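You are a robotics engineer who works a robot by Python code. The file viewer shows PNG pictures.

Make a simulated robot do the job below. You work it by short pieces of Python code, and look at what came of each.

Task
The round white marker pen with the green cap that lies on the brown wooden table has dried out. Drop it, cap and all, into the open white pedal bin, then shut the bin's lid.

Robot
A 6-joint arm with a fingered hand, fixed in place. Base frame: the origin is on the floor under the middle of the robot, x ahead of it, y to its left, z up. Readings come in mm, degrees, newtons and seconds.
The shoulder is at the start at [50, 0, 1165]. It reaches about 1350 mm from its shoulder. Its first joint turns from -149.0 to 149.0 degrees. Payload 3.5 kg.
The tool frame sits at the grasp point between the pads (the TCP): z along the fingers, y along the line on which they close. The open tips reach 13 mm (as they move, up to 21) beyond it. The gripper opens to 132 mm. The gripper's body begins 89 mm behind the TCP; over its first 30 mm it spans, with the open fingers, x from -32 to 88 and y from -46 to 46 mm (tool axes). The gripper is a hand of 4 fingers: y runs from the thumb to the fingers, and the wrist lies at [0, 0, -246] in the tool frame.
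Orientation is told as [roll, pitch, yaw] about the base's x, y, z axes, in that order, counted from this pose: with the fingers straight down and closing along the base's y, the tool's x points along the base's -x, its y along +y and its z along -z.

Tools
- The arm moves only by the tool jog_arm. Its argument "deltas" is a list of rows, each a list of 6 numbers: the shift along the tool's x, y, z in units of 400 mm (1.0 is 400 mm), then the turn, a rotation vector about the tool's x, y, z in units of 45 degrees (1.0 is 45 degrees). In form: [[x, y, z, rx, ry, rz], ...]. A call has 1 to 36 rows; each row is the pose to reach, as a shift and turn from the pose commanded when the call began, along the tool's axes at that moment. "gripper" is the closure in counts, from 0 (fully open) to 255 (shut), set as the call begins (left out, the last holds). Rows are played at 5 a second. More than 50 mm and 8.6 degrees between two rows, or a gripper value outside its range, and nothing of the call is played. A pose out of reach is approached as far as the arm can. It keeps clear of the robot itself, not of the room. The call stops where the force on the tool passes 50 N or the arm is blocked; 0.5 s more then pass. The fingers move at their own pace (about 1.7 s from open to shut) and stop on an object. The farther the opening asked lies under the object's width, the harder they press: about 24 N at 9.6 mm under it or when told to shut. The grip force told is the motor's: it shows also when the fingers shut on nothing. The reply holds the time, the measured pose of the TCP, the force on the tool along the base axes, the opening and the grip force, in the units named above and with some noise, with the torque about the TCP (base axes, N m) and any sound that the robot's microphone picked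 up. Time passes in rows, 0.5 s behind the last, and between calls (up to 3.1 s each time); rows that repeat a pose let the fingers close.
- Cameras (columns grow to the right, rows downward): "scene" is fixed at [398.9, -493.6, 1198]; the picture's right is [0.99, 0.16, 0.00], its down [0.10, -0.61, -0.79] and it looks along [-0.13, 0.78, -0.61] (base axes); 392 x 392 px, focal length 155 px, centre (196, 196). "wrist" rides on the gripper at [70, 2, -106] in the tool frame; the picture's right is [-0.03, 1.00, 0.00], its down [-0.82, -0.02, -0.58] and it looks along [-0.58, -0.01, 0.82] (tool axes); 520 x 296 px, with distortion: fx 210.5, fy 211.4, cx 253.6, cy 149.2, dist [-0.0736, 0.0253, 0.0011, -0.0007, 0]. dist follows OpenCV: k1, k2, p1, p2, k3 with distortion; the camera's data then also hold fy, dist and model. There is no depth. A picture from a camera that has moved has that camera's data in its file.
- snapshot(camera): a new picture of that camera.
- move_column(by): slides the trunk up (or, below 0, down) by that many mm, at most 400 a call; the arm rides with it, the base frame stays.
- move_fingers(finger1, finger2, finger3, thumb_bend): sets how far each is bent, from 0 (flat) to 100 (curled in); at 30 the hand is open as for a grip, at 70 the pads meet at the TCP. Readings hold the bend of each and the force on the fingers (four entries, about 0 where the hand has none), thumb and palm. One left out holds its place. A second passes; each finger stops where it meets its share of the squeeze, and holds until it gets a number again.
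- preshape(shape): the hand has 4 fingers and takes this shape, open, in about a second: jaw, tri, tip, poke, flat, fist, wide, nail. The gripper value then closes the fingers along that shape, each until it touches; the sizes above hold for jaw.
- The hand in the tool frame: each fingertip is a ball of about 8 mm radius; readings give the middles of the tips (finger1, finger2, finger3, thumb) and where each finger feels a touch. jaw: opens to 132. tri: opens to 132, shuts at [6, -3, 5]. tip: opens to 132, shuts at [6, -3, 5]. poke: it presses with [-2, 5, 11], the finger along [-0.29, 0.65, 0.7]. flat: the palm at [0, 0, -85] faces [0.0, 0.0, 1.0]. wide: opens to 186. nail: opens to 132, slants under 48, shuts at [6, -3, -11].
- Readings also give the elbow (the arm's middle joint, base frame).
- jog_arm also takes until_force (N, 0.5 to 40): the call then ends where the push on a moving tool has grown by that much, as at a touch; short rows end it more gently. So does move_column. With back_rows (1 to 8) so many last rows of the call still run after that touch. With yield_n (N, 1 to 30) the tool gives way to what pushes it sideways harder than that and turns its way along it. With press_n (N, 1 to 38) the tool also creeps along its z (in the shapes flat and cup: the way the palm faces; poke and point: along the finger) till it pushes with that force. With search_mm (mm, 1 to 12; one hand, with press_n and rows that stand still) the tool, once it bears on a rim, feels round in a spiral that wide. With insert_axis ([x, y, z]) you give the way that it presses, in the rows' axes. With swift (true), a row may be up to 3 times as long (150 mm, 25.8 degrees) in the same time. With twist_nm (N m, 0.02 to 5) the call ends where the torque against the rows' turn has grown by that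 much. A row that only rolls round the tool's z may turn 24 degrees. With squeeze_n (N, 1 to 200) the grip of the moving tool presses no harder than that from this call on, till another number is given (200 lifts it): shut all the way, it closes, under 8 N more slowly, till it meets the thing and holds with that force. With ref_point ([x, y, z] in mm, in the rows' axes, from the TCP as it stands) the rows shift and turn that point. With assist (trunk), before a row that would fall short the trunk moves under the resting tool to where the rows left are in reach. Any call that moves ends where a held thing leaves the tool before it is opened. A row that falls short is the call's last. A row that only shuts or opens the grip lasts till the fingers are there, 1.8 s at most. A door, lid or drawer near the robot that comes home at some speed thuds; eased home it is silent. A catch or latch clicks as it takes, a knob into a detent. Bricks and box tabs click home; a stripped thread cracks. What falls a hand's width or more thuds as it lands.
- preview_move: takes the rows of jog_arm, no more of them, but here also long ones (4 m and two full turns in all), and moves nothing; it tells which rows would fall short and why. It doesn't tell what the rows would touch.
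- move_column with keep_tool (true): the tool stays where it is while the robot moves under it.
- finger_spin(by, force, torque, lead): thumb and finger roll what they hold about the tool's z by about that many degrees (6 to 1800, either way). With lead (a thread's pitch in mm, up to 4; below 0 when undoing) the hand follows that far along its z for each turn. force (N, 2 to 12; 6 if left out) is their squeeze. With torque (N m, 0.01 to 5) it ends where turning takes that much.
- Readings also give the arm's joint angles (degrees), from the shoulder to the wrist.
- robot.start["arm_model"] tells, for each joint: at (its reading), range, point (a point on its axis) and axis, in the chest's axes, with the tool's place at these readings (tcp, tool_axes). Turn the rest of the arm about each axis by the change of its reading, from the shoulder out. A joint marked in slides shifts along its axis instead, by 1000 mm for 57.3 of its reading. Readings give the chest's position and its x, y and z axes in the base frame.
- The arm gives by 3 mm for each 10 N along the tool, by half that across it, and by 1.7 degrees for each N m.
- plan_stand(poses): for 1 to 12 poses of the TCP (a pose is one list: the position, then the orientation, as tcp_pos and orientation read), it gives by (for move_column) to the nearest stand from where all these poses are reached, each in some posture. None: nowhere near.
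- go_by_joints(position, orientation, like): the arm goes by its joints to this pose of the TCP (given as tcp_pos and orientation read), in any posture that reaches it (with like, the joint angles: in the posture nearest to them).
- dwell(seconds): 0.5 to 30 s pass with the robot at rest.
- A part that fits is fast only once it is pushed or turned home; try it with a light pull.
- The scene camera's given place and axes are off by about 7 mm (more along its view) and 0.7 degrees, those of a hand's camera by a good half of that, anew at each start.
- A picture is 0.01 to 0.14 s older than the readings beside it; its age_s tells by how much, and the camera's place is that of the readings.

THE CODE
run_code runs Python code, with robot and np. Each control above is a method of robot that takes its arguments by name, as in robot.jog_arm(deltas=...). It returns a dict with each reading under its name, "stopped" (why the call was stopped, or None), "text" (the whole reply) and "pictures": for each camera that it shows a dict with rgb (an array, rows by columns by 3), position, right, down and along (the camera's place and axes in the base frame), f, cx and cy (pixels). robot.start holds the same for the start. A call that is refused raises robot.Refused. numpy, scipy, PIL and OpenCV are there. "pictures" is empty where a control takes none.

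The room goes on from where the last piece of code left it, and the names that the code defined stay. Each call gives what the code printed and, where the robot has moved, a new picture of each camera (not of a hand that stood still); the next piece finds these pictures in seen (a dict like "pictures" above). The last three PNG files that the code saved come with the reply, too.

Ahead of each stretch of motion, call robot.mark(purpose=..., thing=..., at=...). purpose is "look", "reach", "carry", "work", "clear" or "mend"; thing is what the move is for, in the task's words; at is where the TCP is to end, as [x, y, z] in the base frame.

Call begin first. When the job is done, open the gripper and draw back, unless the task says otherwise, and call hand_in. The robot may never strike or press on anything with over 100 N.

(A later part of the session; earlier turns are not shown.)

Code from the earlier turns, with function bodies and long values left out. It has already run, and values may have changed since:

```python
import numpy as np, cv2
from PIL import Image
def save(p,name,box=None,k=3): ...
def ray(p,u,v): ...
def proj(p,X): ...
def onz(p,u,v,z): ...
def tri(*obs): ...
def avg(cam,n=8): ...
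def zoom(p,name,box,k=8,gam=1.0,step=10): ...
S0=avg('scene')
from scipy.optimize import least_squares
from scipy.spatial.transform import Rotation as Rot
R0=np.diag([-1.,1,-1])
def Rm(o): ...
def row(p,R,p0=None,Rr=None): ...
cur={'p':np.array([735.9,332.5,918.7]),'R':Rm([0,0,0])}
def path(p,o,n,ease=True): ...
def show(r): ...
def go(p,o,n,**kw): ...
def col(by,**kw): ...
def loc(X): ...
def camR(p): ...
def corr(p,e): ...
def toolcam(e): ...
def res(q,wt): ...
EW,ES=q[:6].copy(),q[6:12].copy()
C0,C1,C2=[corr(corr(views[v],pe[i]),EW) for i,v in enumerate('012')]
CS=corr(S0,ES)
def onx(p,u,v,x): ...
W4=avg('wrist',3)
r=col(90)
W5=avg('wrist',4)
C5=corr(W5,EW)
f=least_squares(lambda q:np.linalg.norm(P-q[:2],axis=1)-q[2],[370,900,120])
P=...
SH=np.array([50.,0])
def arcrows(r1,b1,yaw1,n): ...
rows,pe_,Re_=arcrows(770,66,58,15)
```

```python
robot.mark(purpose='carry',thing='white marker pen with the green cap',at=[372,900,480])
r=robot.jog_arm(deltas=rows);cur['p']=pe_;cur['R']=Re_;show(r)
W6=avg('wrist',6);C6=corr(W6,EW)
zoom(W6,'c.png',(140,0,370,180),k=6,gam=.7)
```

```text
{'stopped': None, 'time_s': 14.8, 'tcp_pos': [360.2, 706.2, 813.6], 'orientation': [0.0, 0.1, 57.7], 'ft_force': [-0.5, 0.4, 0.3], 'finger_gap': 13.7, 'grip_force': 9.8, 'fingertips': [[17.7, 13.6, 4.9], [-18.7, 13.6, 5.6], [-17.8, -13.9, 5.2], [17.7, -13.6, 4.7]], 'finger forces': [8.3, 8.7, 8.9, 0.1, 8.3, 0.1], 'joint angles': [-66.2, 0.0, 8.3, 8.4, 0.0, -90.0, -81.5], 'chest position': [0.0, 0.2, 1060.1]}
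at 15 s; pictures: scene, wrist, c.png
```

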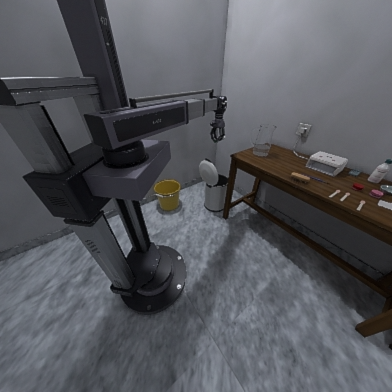

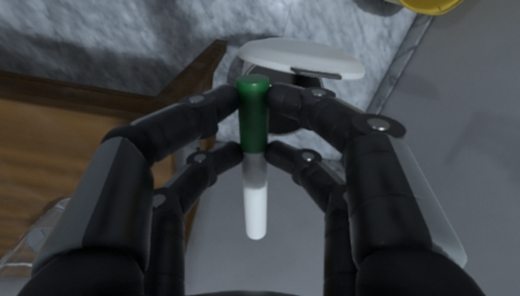

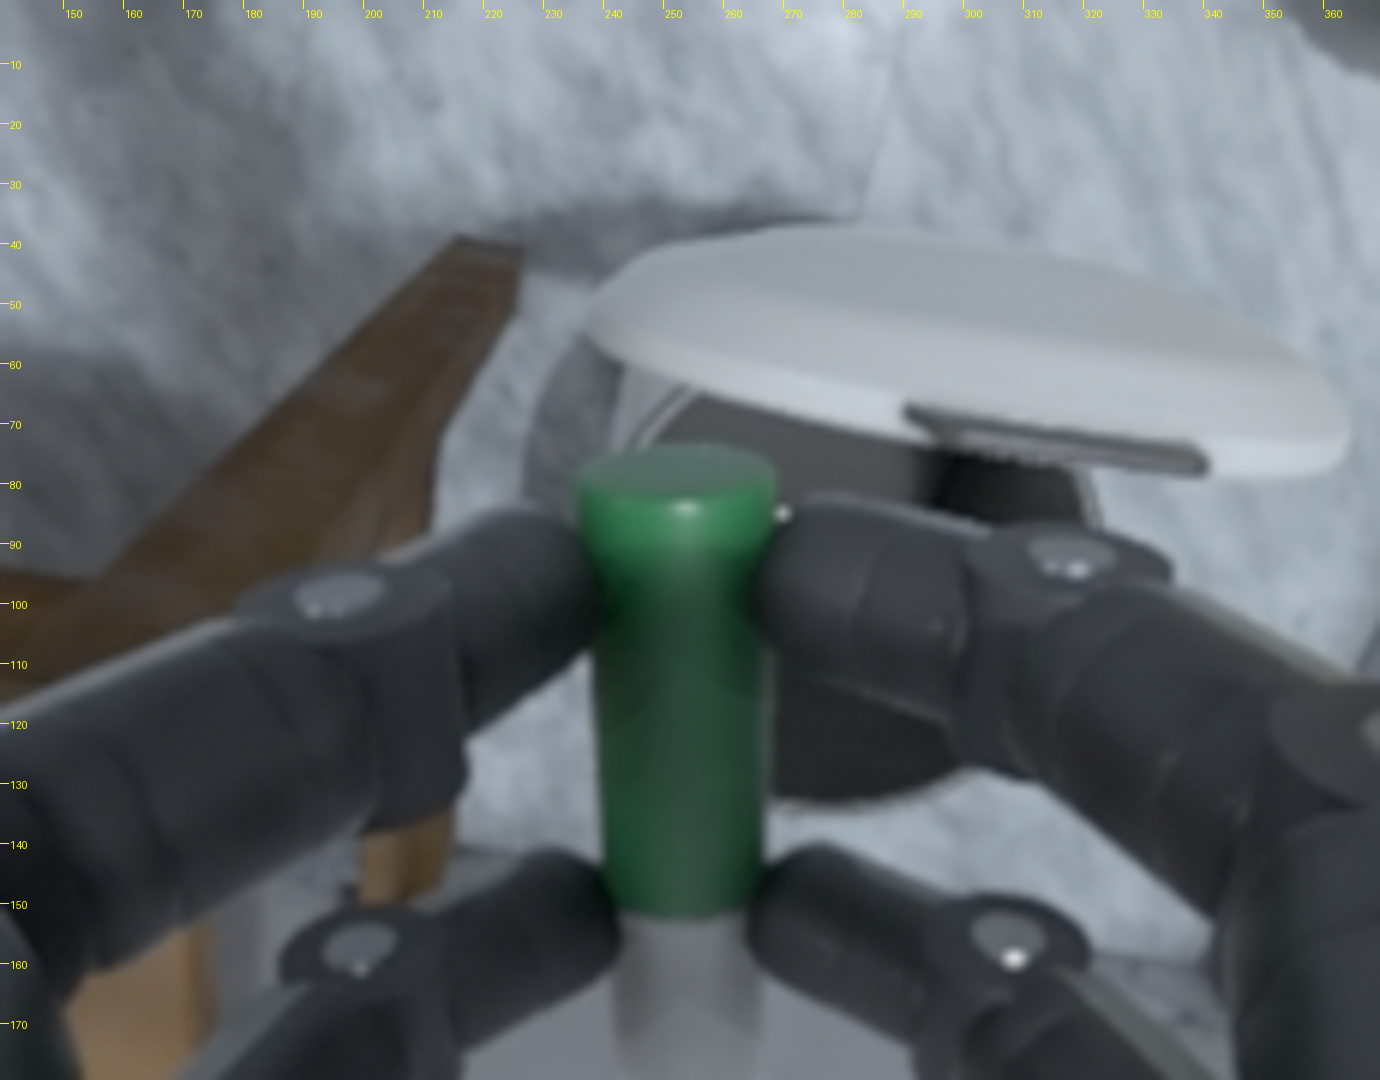

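```python
print('tabL',tri((CS,204.8,158),(C6,341,76.5)),'tabR',tri((CS,210.5,160.8),(C6,290.5,67.5)))
print('hinge end',tri((CS,210.5,186.5),(C5,480,12.5)))
rimobs=[(CS,uv) for uv in[(218,173.5),(222,174.6),(226,176.8),(225.5,184.7),(222,186),(217,186)]]+[(C1,uv) for uv in[(424.5,24),(434,14),(445,6),(456,0),(497,0),(501.7,10),(502,20),(501.5,27)]]+[(C5,uv) for uv in[(449,45),(460,34),(475,23),(488,16)]]+[(C6,uv) for uv in[(246,73),(254.5,64.5),(270,133.3),(282,134),(292,132),(300,128.5),(321.5,85),(319,79)]]
def rr(q): return np.array([np.linalg.norm(onz(c,*uv,q[3])[:2]-q[:2])-q[2] for c,uv in rimobs])*np.array([.3]*6+[1]*20)
f=least_squares(rr,[380,915,125,335]);print(f.x,f.fun.round(1));BIN=f.x
zoom(W6,'c.png',(220,25,375,100),k=9,gam=1)
```

```text
tabL (array([269.7, 790.7, 629.7]), [1.0, 1.0]) tabR (array([323.3, 742.7, 628.4]), [0.2, 0.2])
hinge end (array([339.6, 771.9, 334. ]), [11.2, 11.2])
[391.58626448 884.62046763 119.22518295 351.42061097] [ 7.4  4.4  1.2 -2.3 -2.3 -4.2  3.   2.3  0.4 -0.5 -1.6 -2.3 -1.8  1.1
  1.3  1.2  0.9  0.7 -2.3 -2.5 -3.2 -1.4  0.1  1.   2.2  0. ]
at 15 s; pictures: c.png
```

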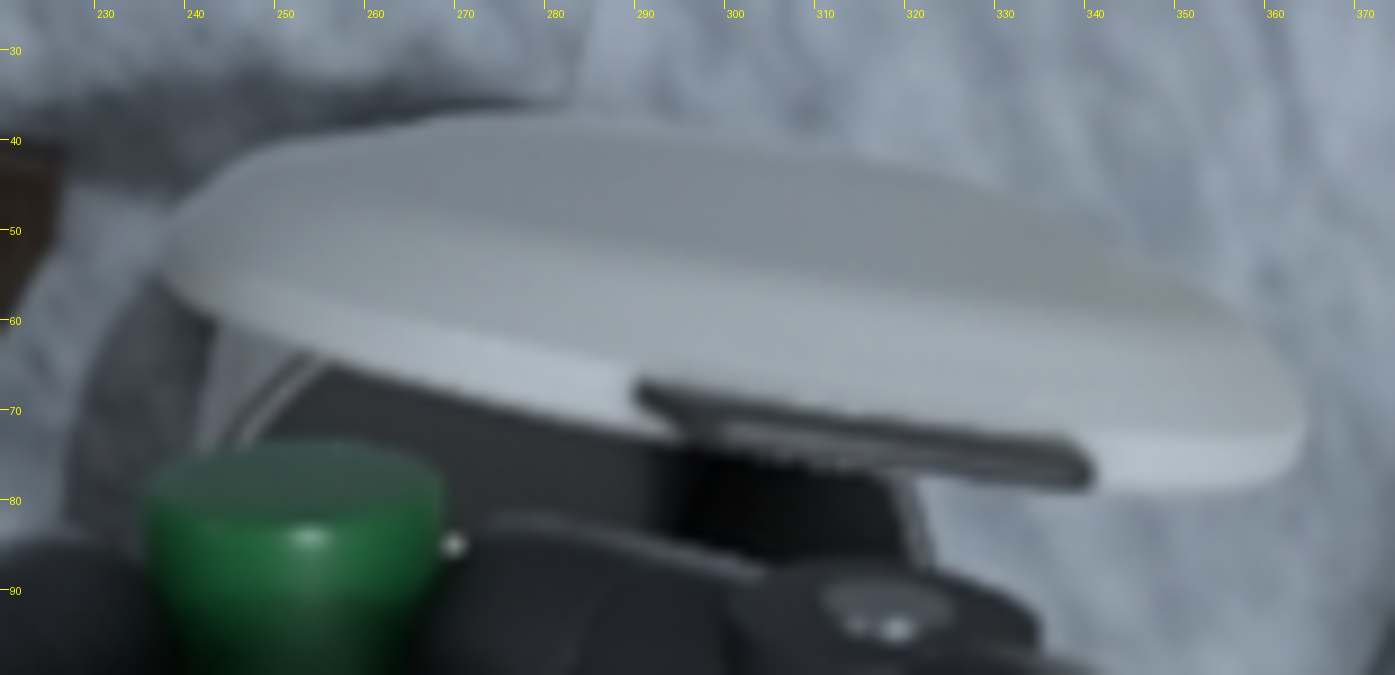

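```python
a50=np.array([np.cos(np.radians(50)),np.sin(np.radians(50)),0]);n50=np.array([-a50[1],a50[0],0]);B0=np.array([390,888,0.])
def bl(X): X=np.array(X)-B0; return np.array([X@a50,X@n50,X[2]]).round(1)
T=B0-25*a50
rows=path([T[0],T[1],cur['p'][2]],[0,0,50],6)
print(robot.preview_move(deltas=rows)['text'][:200])
r=go([T[0],T[1],cur['p'][2]],[0,0,50],6)
print(bl(r['tcp_pos']))
W7=avg('wrist',4);C7=corr(W7,EW)
zoom(W7,'c.png',(140,0,370,180),k=6,gam=.6)
zoom(S0,'a.png',(200,50,340,160),k=9,gam=.6)
d=np.array([.8998,.4363,0]);nn=np.array([.4363,-.8998,0])
for uv in[(215,104),(240,100),(258,99),(275,96.5),(288,97),(297,98),(300,103),(282,119),(280,118)]:
    o,dd=ray(CS,*uv)
    for off in(0,30):
        t=(off-(o-[50,0,0])@nn)/(dd@nn);X=o+t*dd;print(uv,off,round((X-[50,0,0])@d-762),round(X[2]-1165),end=' | ')
    print()
```

```text
every row is in reach
fingertips at the last pose, as now bent (base frame): [[351.0, 865.0, 808.0], [375.0, 893.0, 808.0], [396.0, 875.0, 808.0], [373.0, 847.0, 808.0]]
{'stopped': None, 'time_s': 16.4, 'tcp_pos': [373.1, 870.4, 813.7], 'orientation': [0.1, -0.3, 50.0], 'ft_force': [0.3, 0.0, 0.0], 'finger_gap': 13.7, 'grip_force': 9.2, 'fingertips': [[17.7, 13.6, 4.9], [-18.7, 13.6, 5.6], [-17.8, -13.9, 5.2], [17.7, -13.6, 4.7]], 'finger forces': [8.1, 8.6, 8.6, 0.1, 8.1, 0.0], 'joint angles': [-69.6, 0.0, 12.8, 12.9, -0.1, -89.7, -70.4], 'chest position': [0.0, 0.1, 1060.1]}
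[-24.3   1.6 813.7]
(215, 104) 0 -411 -45 | (215, 104) 30 -423 -41 | 
(240, 100) 0 -311 -37 | (240, 100) 30 -329 -33 | 
(258, 99) 0 -234 -37 | (258, 99) 30 -256 -33 | 
(275, 96.5) 0 -159 -32 | (275, 96.5) 30 -184 -28 | 
(288, 97) 0 -95 -36 | (288, 97) 30 -124 -32 | 
(297, 98) 0 -48 -41 | (297, 98) 30 -79 -37 | 
(300, 103) 0 -24 -60 | (300, 103) 30 -56 -55 | 
(282, 119) 0 -93 -117 | (282, 119) 30 -121 -109 | 
(280, 118) 0 -105 -112 | (280, 118) 30 -133 -105 |
at 16 s; pictures: scene, wrist, c.png, a.png
```

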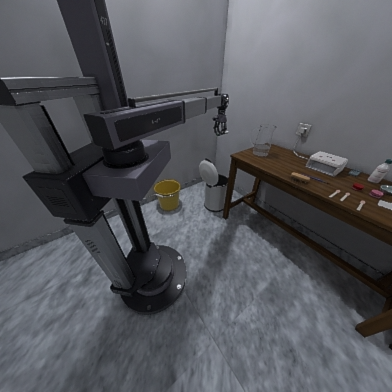

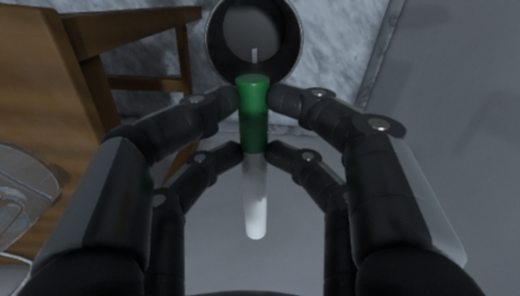

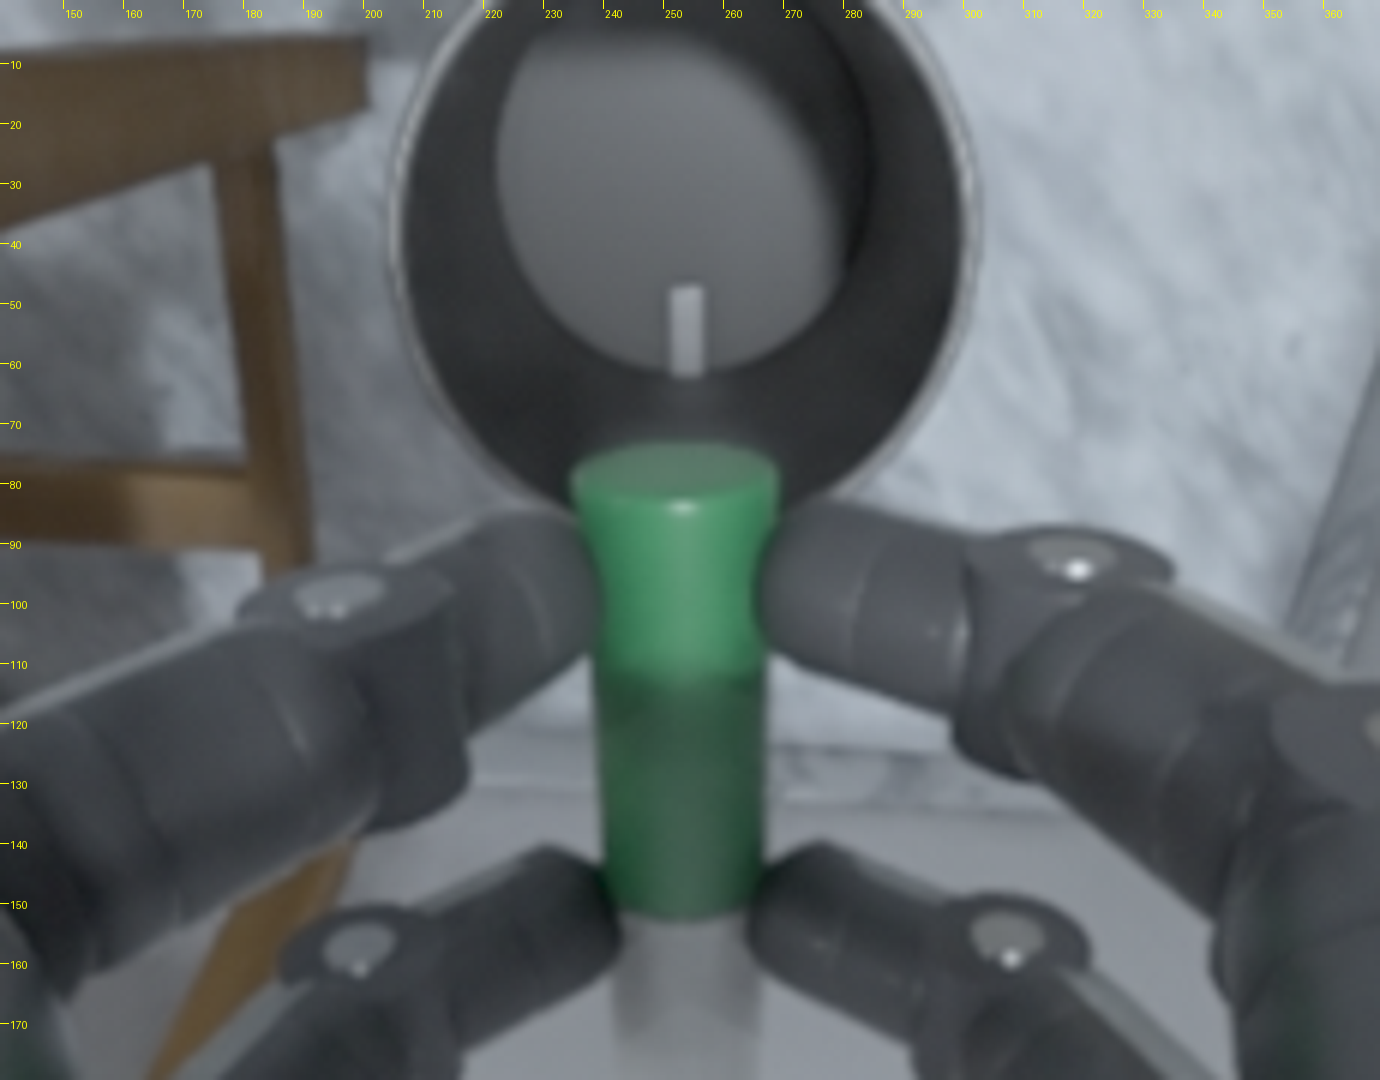

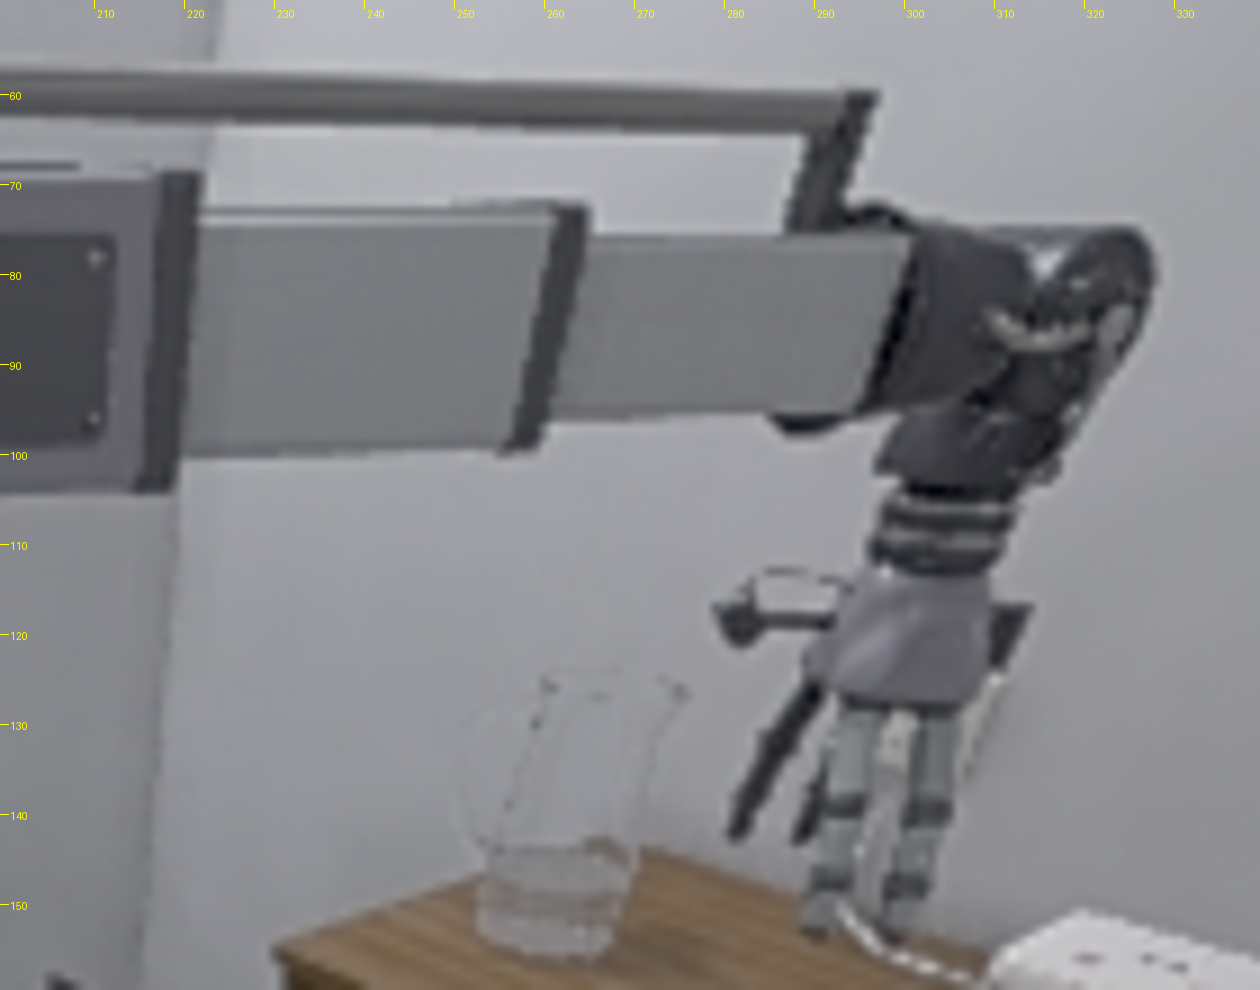

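```python
rimobs+= [(C7,uv) for uv in[(216,0),(209,14),(205.5,35),(207,55),(214,71),(223,82),(283,80),(293,68),(299.5,50),(301,33),(297.5,15),(289,2)]]
def rr(q): return np.array([np.linalg.norm(onz(c,*uv,q[3])[:2]-q[:2])-q[2] for c,uv in rimobs])*np.array([.3]*6+[1]*(len(rimobs)-6))
f=least_squares(rr,[380,915,125,335]);print(f.x,f.fun.round(1));BIN=f.x
print(bl([BIN[0],BIN[1],BIN[3]]))
assert np.linalg.norm(BIN[:2]-B0[:2])<12
robot.mark(purpose='carry',thing='white marker pen with the green cap',at=[373,870,478])
r=col(-335)
W8=avg('wrist',4);C8=corr(W8,EW);S8=avg('scene',4)
zoom(S8,'a.png',(170,120,260,220),k=10,gam=.7)
```

```text
[391.68823433 886.13424167 120.14532977 350.15569631] [ 7.4  4.3  1.  -2.7 -2.6 -4.6  2.6  2.2  0.4 -0.3 -1.4 -2.2 -1.9  0.9
  0.7  0.7  0.7  0.7 -2.  -2.2 -4.5 -2.9 -1.6 -0.7  1.2 -0.8  3.  -0.5
 -4.2 -1.3  1.8  5.4  2.2  1.2 -1.1 -0.   2.1  1. ]
[-3.000e-01 -2.500e+00  3.502e+02]
{'stopped': None, 'time_s': 20.6, 'tcp_pos': [373.9, 870.4, 478.4], 'orientation': [0.0, -0.2, 50.2], 'ft_force': [0.0, 0.3, -0.2], 'finger_gap': 13.6, 'grip_force': 9.8, 'fingertips': [[17.7, 13.6, 4.9], [-18.7, 13.6, 5.6], [-17.8, -13.9, 5.2], [17.7, -13.6, 4.7]], 'finger forces': [7.7, 9.3, 9.2, 0.1, 7.7, 0.0], 'joint angles': [-69.6, 0.0, 12.8, 12.9, 0.0, -89.9, -70.6], 'chest position': [-0.3, -0.6, 723.4]}
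at 21 s; pictures: scene, wrist, a.png
```

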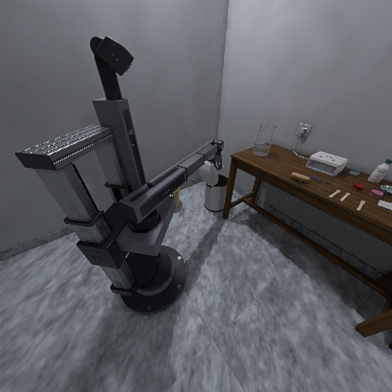

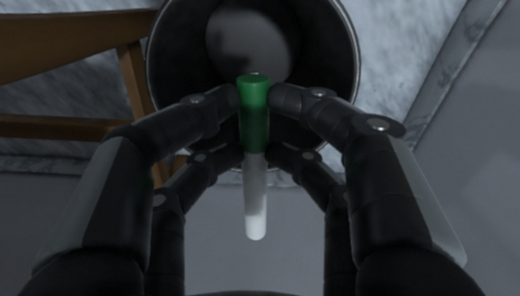

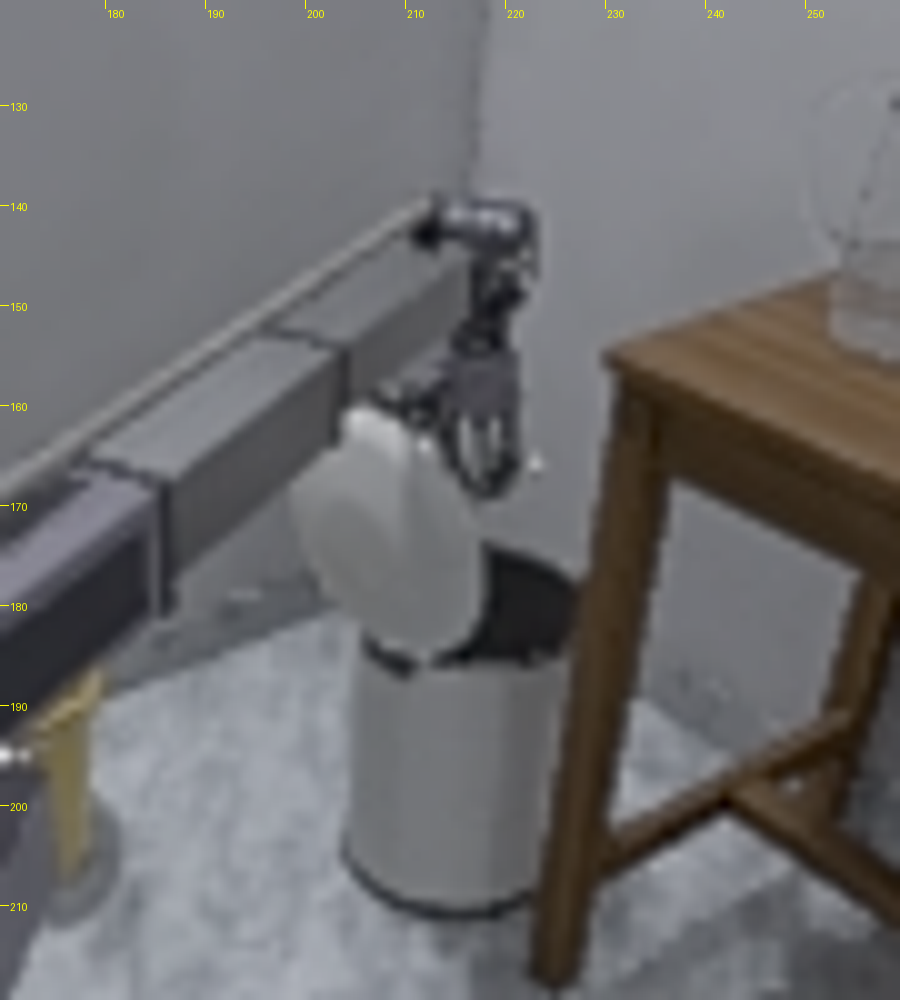

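```python
print([bl(onz(C8,*uv,350)) for uv in[(148,60),(358,60),(184,158),(300,176),(345,15),(160,15)]])
print('tail',bl(np.array(r['tcp_pos'])+a50*107))
robot.mark(purpose='clear',thing='white marker pen with the green cap',at=[373,870,478])
r=robot.jog_arm(deltas=[[0]*6]*3,gripper=160);show(r);print(r['text'])
W9=avg('wrist',6);C9=corr(W9,EW)
zoom(W9,'c.png',(140,0,370,180),k=5,gam=.5)
```

```text
[array([ -39. , -110.5,  350. ]), array([-33.8, 113.5, 350. ]), array([ 93.3, -99.3, 350. ]), array([130.9,  67.8, 350. ]), array([-75.4,  90.9, 350. ]), array([-79.6, -86.5, 350. ])]
tail [ 83.2   1.  478.4]
{'stopped': None, 'time_s': 22.5, 'tcp_pos': [373.9, 870.4, 478.9], 'orientation': [0.1, -0.2, 50.2], 'ft_force': [0.2, 0.1, 1.0], 'finger_gap': 49.0, 'grip_force': 0.0, 'fingertips': [[18.1, 32.4, 6.4], [-18.1, 32.1, 5.5], [-17.4, -32.8, 5.2], [18.2, -32.2, 5.2]], 'finger forces': [0.0, 0.0, 0.0, 0.1, 0.0, 0.0], 'joint angles': [-69.6, 0.0, 12.8, 12.9, 0.0, -89.9, -70.6], 'chest position': [-0.3, -0.7, 723.9]}
!! heard: thud, thud
time_s: 22.5
tcp_pos: [373.9, 870.4, 478.9]
orientation: [0.1, -0.2, 50.2]
ft_force: [0.2, 0.1, 1.0]
mean force: [-0.04, -0.03, -0.09]
wrist_torque: [0.01, -0.03, 0.03]
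finger_gap: 49.0
grip_force: 0.0
shape: jaw
bend: [55.0, 55.0, 55.0, 55.0]
finger forces: [0.0, 0.0, 0.0, 0.1, 0.0, 0.0]
fingertips: [[18.1, 32.4, 6.4], [-18.1, 32.1, 5.5], [-17.4, -32.8, 5.2], [18.2, -32.2, 5.2]]
joint angles: [-69.6, 0.0, 12.8, 12.9, 0.0, -89.9, -70.6]
elbow: [340.4, 780.1, 722.3]
joints allow a turn about the tool's z of: [240.0, -100.0]
trunk travel left (down, up): [-390.0, 580.0]
chest position: [-0.3, -0.7, 723.9]
chest axes: [[1.0, 0.0, 0.0], [0.0, 1.0, 0.0], [0.0, 0.0, 1.0]]
heard: thud, thud
at 23 s; pictures: scene, wrist, c.png
```

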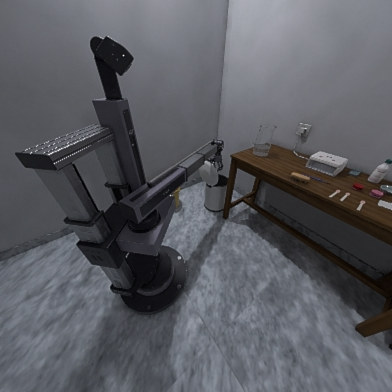

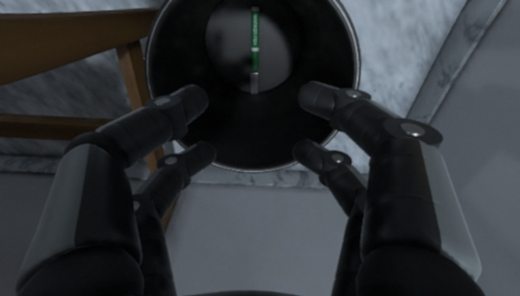

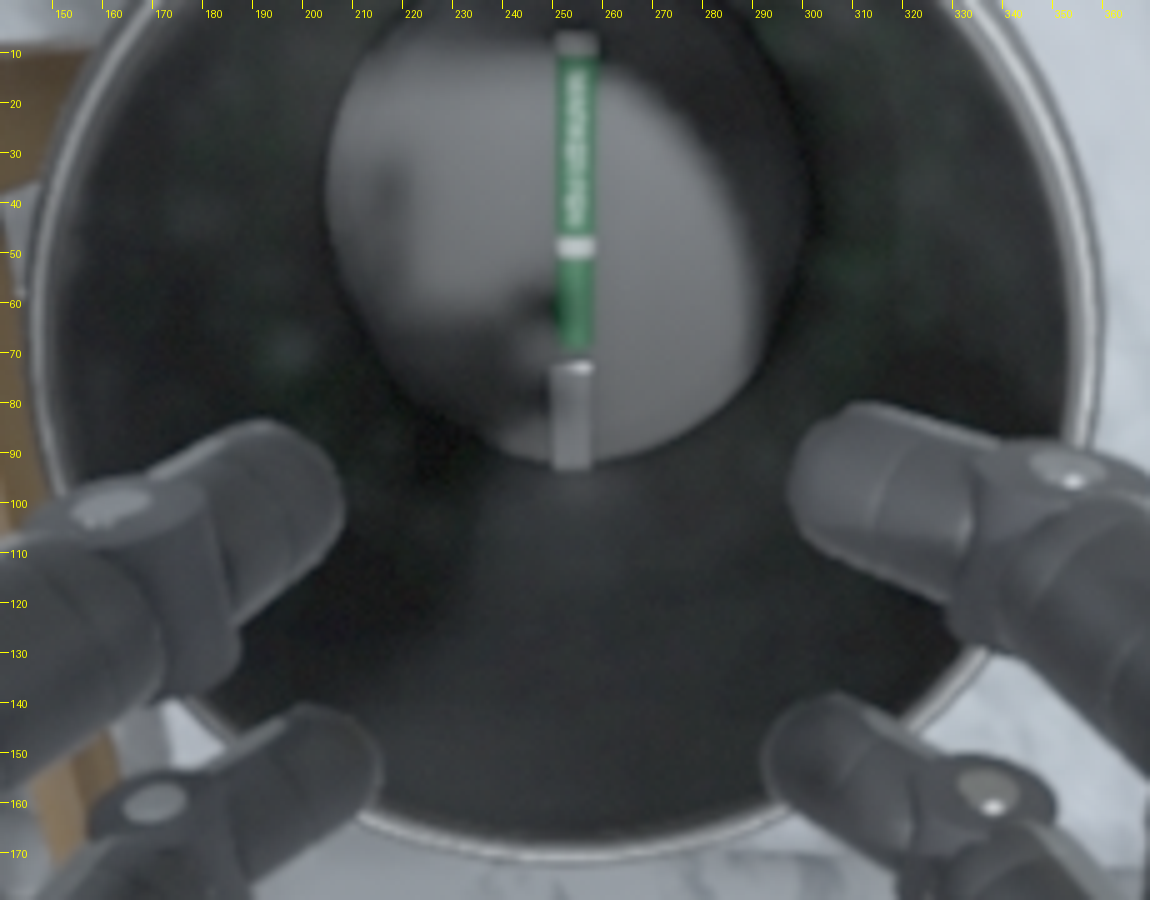

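```python
T=B0-235*a50
robot.mark(purpose='reach',thing="the bin's lid",at=[float(T[0]),float(T[1]),570])
r=col(190)
rows=path([T[0],T[1],cur['p'][2]],[0,0,50],7)
pv=robot.preview_move(deltas=rows)['text'];print(pv[:200])
r=go([T[0],T[1],cur['p'][2]],[0,0,50],7)
print(bl(r['tcp_pos']))
W10=avg('wrist',4);C10=corr(W10,EW)
zoom(W10,'c.png',(100,0,410,200),k=4,gam=.8)
```

```text
{'stopped': None, 'time_s': 25.2, 'tcp_pos': [373.7, 870.0, 668.6], 'orientation': [0.0, -0.2, 50.2], 'ft_force': [-0.2, -0.1, 0.4], 'finger_gap': 49.0, 'grip_force': 0.0, 'fingertips': [[18.1, 32.4, 6.4], [-18.1, 32.1, 5.5], [-17.4, -32.8, 5.2], [18.2, -32.2, 5.2]], 'finger forces': [0.1, 0.0, 0.0, 0.1, 0.0, 0.0], 'joint angles': [-69.6, 0.0, 12.8, 12.9, 0.0, -89.9, -70.6], 'chest position': [-0.4, -0.3, 913.8]}
every row is in reach
fingertips at the last pose, as now bent (base frame): [[202.0, 717.0, 662.0], [225.0, 744.0, 663.0], [275.0, 702.0, 663.0], [251.0, 675.0, 663.0]]
{'stopped': None, 'time_s': 27.0, 'tcp_pos': [235.9, 708.4, 668.5], 'orientation': [0.0, -0.1, 50.1], 'ft_force': [-0.3, 0.2, -1.0], 'finger_gap': 49.0, 'grip_force': 0.1, 'fingertips': [[18.1, 32.4, 6.4], [-18.1, 32.1, 5.5], [-17.4, -32.8, 5.2], [18.2, -32.2, 5.2]], 'finger forces': [0.1, 0.0, 0.1, 0.1, 0.1, 0.0], 'joint angles': [-75.3, 0.0, 7.2, 7.3, -0.1, -89.8, -64.8], 'chest position': [-0.4, -0.2, 913.8]}
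[-236.6    2.6  668.5]
at 27 s; pictures: scene, wrist, c.png
```

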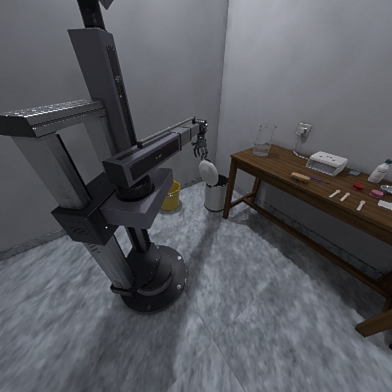

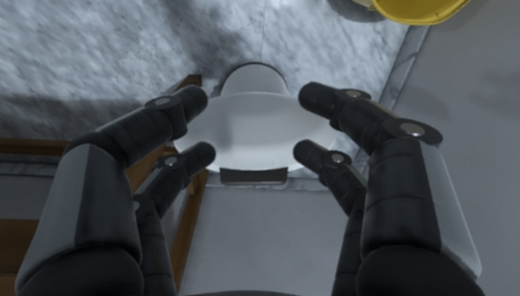

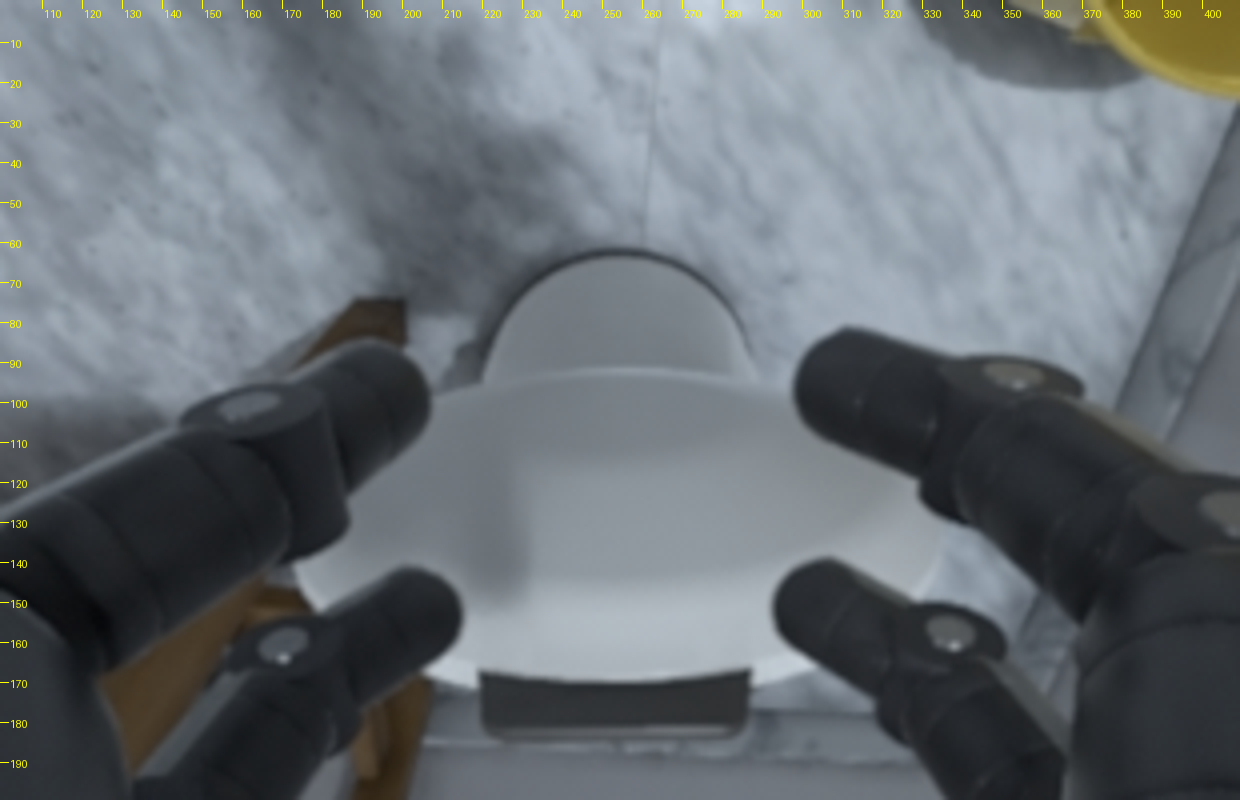

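```python
print('tab',bl(tri((C10,286,182),(C6,341,76.5),(CS,204.8,158))[0]),bl(tri((C10,220,182),(C6,290.5,67.5),(CS,210.5,160.8))[0]))
for z in(600,560,520,480,440): print(z,bl(onz(C10,254,91,z)),bl(onz(C6,300,39,z)))
r=col(-100,until_force=3) if False else col(-100)
print(bl(r['tcp_pos']))
```

```text
tab [-151.1   32.2  626.7] [-150.3  -36.5  622.5]
600 [-234.5    4.4  600. ] [-186.8  -31.7  600. ]
560 [-219.8    4.   560. ] [-182.5  -23.2  560. ]
520 [-205.1    3.6  520. ] [-178.3  -14.8  520. ]
480 [-190.4    3.2  480. ] [-174.    -6.3  480. ]
440 [-175.7    2.8  440. ] [-169.7    2.1  440. ]
{'stopped': None, 'time_s': 28.6, 'tcp_pos': [237.2, 707.8, 567.6], 'orientation': [0.1, -0.2, 50.2], 'ft_force': [-0.3, 0.5, 0.1], 'finger_gap': 49.0, 'grip_force': 0.1, 'fingertips': [[18.1, 32.4, 6.4], [-18.1, 32.1, 5.5], [-17.4, -32.8, 5.2], [18.2, -32.2, 5.2]], 'finger forces': [0.0, 0.1, 0.1, 0.0, 0.0, 0.1], 'joint angles': [-75.3, 0.0, 7.2, 7.3, 0.0, -89.9, -64.9], 'chest position': [-0.6, -0.1, 815.1]}
[-236.3    1.2  567.6]
at 29 s; pictures: scene, wrist
```

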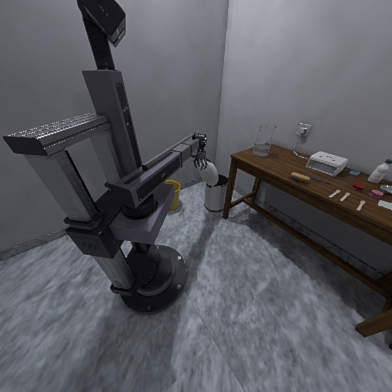

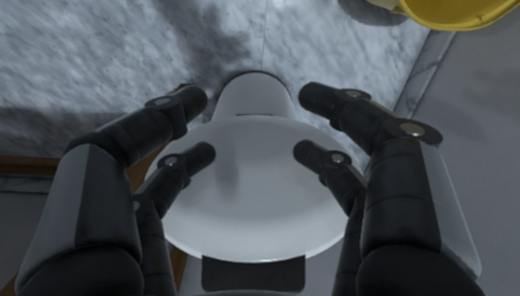

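```python
T=B0-100*a50
robot.mark(purpose='work',thing="the bin's lid",at=[float(T[0]),float(T[1]),568])
rows=path([T[0],T[1],cur['p'][2]],[0,0,50],14,ease=False)
r=robot.jog_arm(deltas=rows,until_force=5);show(r);print(r['text']);print(bl(r['tcp_pos']))
S11=avg('scene',4);zoom(S11,'a.png',(170,120,260,220),k=10,gam=.7)
```

```text
{'stopped': None, 'time_s': 34.4, 'tcp_pos': [324.4, 812.9, 568.2], 'orientation': [0.1, -0.2, 50.2], 'ft_force': [-0.6, -0.2, -0.3], 'finger_gap': 48.5, 'grip_force': 0.0, 'fingertips': [[18.1, 32.4, 6.4], [-18.1, 32.1, 5.5], [-18.5, -32.1, 6.2], [18.2, -32.2, 5.2]], 'finger forces': [0.0, 0.1, 0.1, 0.1, 0.0, 0.0], 'joint angles': [-71.3, 0.0, 10.8, 10.9, 0.0, -89.9, -68.8], 'chest position': [-0.6, -0.1, 815.2]}
time_s: 34.4
tcp_pos: [324.4, 812.9, 568.2]
orientation: [0.1, -0.2, 50.2]
ft_force: [-0.6, -0.2, -0.3]
wrist_torque: [-0.04, -0.05, 0.01]
finger_gap: 48.5
grip_force: 0.0
shape: jaw
bend: [55.0, 55.0, 55.0, 55.0]
finger forces: [0.0, 0.1, 0.1, 0.1, 0.0, 0.0]
fingertips: [[18.1, 32.4, 6.4], [-18.1, 32.1, 5.5], [-18.5, -32.1, 6.2], [18.2, -32.2, 5.2]]
joint angles: [-71.3, 0.0, 10.8, 10.9, 0.0, -89.9, -68.8]
elbow: [292.4, 717.0, 814.1]
joints allow a turn about the tool's z of: [240.0, -100.0]
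trunk travel left (down, up): [-480.0, 490.0]
chest position: [-0.6, -0.1, 815.2]
chest axes: [[1.0, 0.0, 0.0], [0.0, 1.0, 0.0], [0.0, 0.0, 1.0]]
[-99.7   2.  568.2]
at 34 s; pictures: scene, wrist, a.png
```

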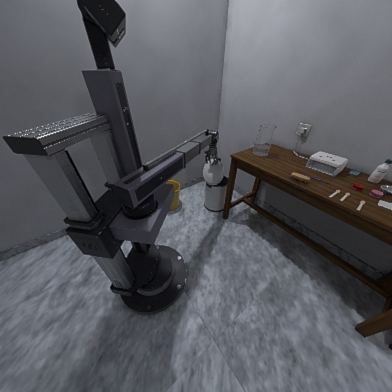

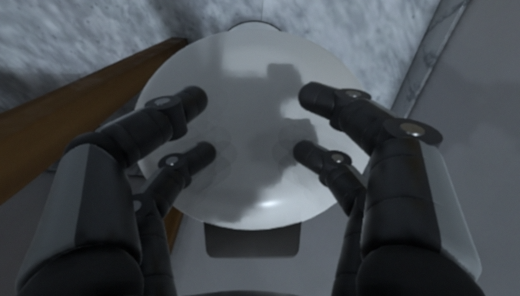

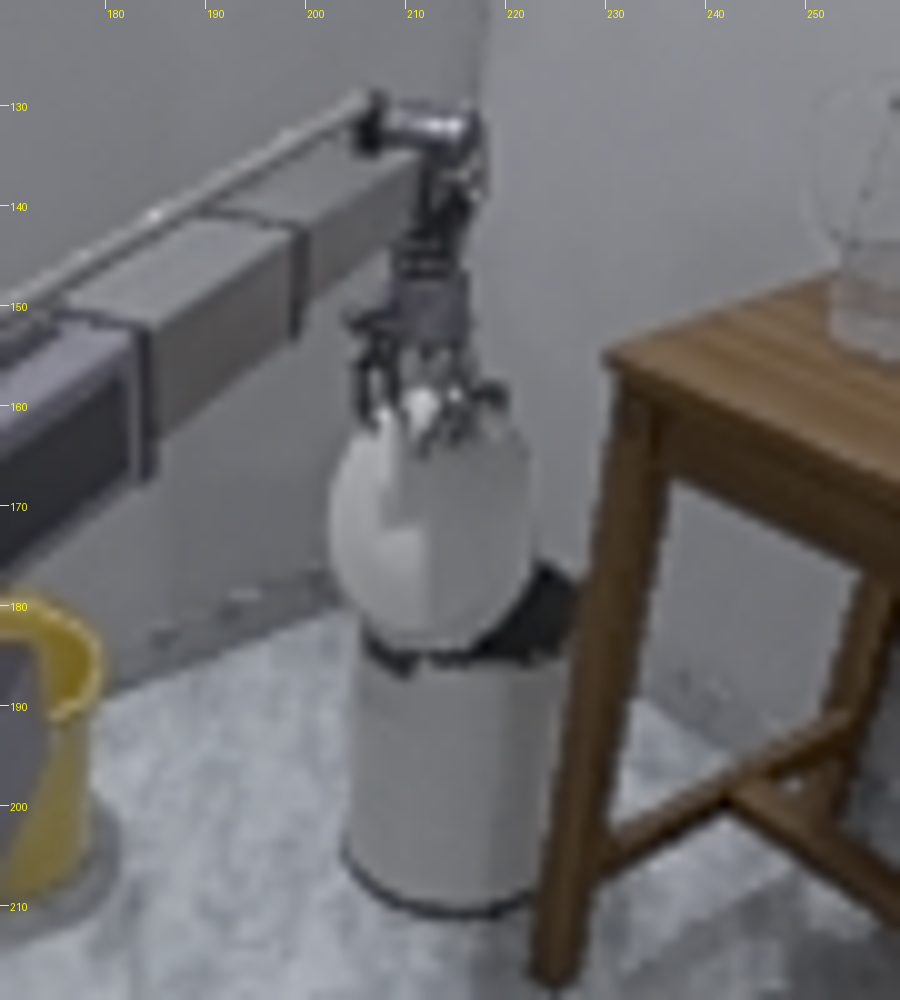

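```python
cur['p']=np.r_[T[:2],cur['p'][2]]
Wa=avg('wrist',2);print(np.abs(Wa['rgb']-seen['wrist']['rgb']).mean())
T=B0-35*a50
robot.mark(purpose='work',thing="the bin's lid",at=[float(T[0]),float(T[1]),568])
rows=path([T[0],T[1],cur['p'][2]],[0,0,50],6,ease=False)
r=robot.jog_arm(deltas=rows);cur['p']=np.r_[T[:2],cur['p'][2]];show(r);print(bl(r['tcp_pos']))
S11=avg('scene',4);zoom(S11,'a.png',(170,120,260,220),k=10,gam=.7)
```

```text
10.243891848579349
{'stopped': None, 'time_s': 37.2, 'tcp_pos': [364.5, 861.7, 567.6], 'orientation': [0.1, -0.2, 50.2], 'ft_force': [0.1, -0.5, -0.2], 'finger_gap': 48.5, 'grip_force': 0.1, 'fingertips': [[18.1, 32.4, 6.4], [-18.1, 32.1, 5.5], [-18.5, -32.1, 6.2], [18.2, -32.2, 5.2]], 'finger forces': [0.0, 0.0, 0.0, 0.0, 0.0, 0.1], 'joint angles': [-69.9, 0.0, 12.5, 12.6, 0.0, -89.9, -70.2], 'chest position': [-0.6, -0.1, 815.2]}
[-36.5   2.6 567.6]
at 37 s; pictures: scene, wrist, a.png
```

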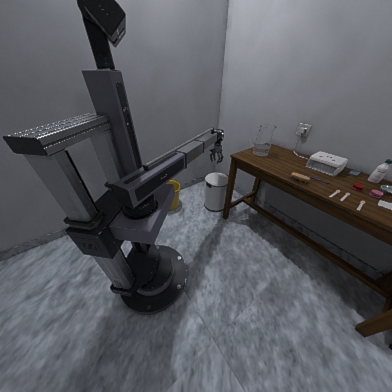

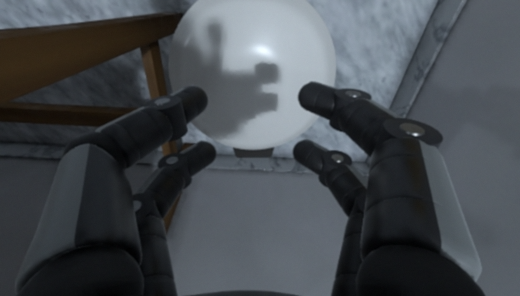

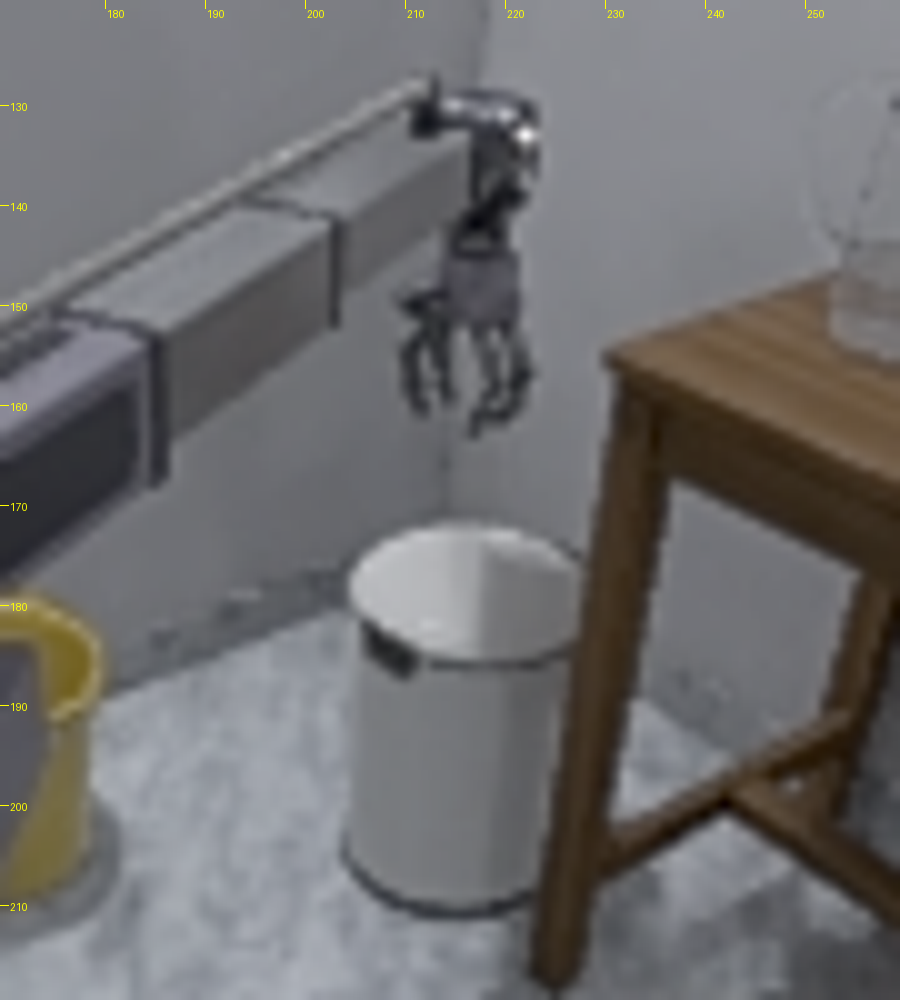

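```python
print(r['text'])
Wb=avg('wrist',6);Cb=corr(Wb,EW);Sb=avg('scene',8)
zoom(Wb,'c.png',(200,115,310,175),k=12,gam=.8,step=5)
A=zoom(S0,'t.png',(190,110,392,230),k=6,gam=.7);B=zoom(Sb,'t.png',(190,110,392,230),k=6,gam=.7)
im=Image.new('RGB',(A.width,A.height*2));im.paste(A,(0,0));im.paste(B,(0,A.height));im.save('b.png')
import os;os.remove('t.png')
for z in(345,355,365,385):
    print(z,[bl(onz(Cb,*uv,z)).tolist() for uv in[(235,156),(273,156),(171,60),(336,60)]])
```

```text
time_s: 37.2
tcp_pos: [364.5, 861.7, 567.6]
orientation: [0.1, -0.2, 50.2]
ft_force: [0.1, -0.5, -0.2]
wrist_torque: [0.02, 0.01, -0.01]
finger_gap: 48.5
grip_force: 0.1
shape: jaw
bend: [55.0, 55.0, 55.0, 55.0]
finger forces: [0.0, 0.0, 0.0, 0.0, 0.0, 0.1]
fingertips: [[18.1, 32.4, 6.4], [-18.1, 32.1, 5.5], [-18.5, -32.1, 6.2], [18.2, -32.2, 5.2]]
joint angles: [-69.9, 0.0, 12.5, 12.6, 0.0, -89.9, -70.2]
elbow: [329.8, 768.2, 815.7]
joints allow a turn about the tool's z of: [240.0, -100.0]
trunk travel left (down, up): [-480.0, 490.0]
chest position: [-0.6, -0.1, 815.2]
chest axes: [[1.0, 0.0, 0.0], [0.0, 1.0, 0.0], [0.0, 0.0, 1.0]]
345 [[151.2, -36.3, 345.0], [152.8, 38.1, 345.0], [-30.5, -119.3, 345.0], [-25.0, 127.7, 345.0]]
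355 [[143.6, -35.0, 355.0], [145.2, 37.2, 355.0], [-32.6, -115.4, 355.0], [-27.2, 124.0, 355.0]]
365 [[136.0, -33.7, 365.0], [137.5, 36.2, 365.0], [-34.7, -111.5, 365.0], [-29.5, 120.3, 365.0]]
385 [[120.8, -31.0, 385.0], [122.2, 34.4, 385.0], [-38.8, -103.8, 385.0], [-33.9, 113.0, 385.0]]
at 37 s; pictures: c.png, b.png
```

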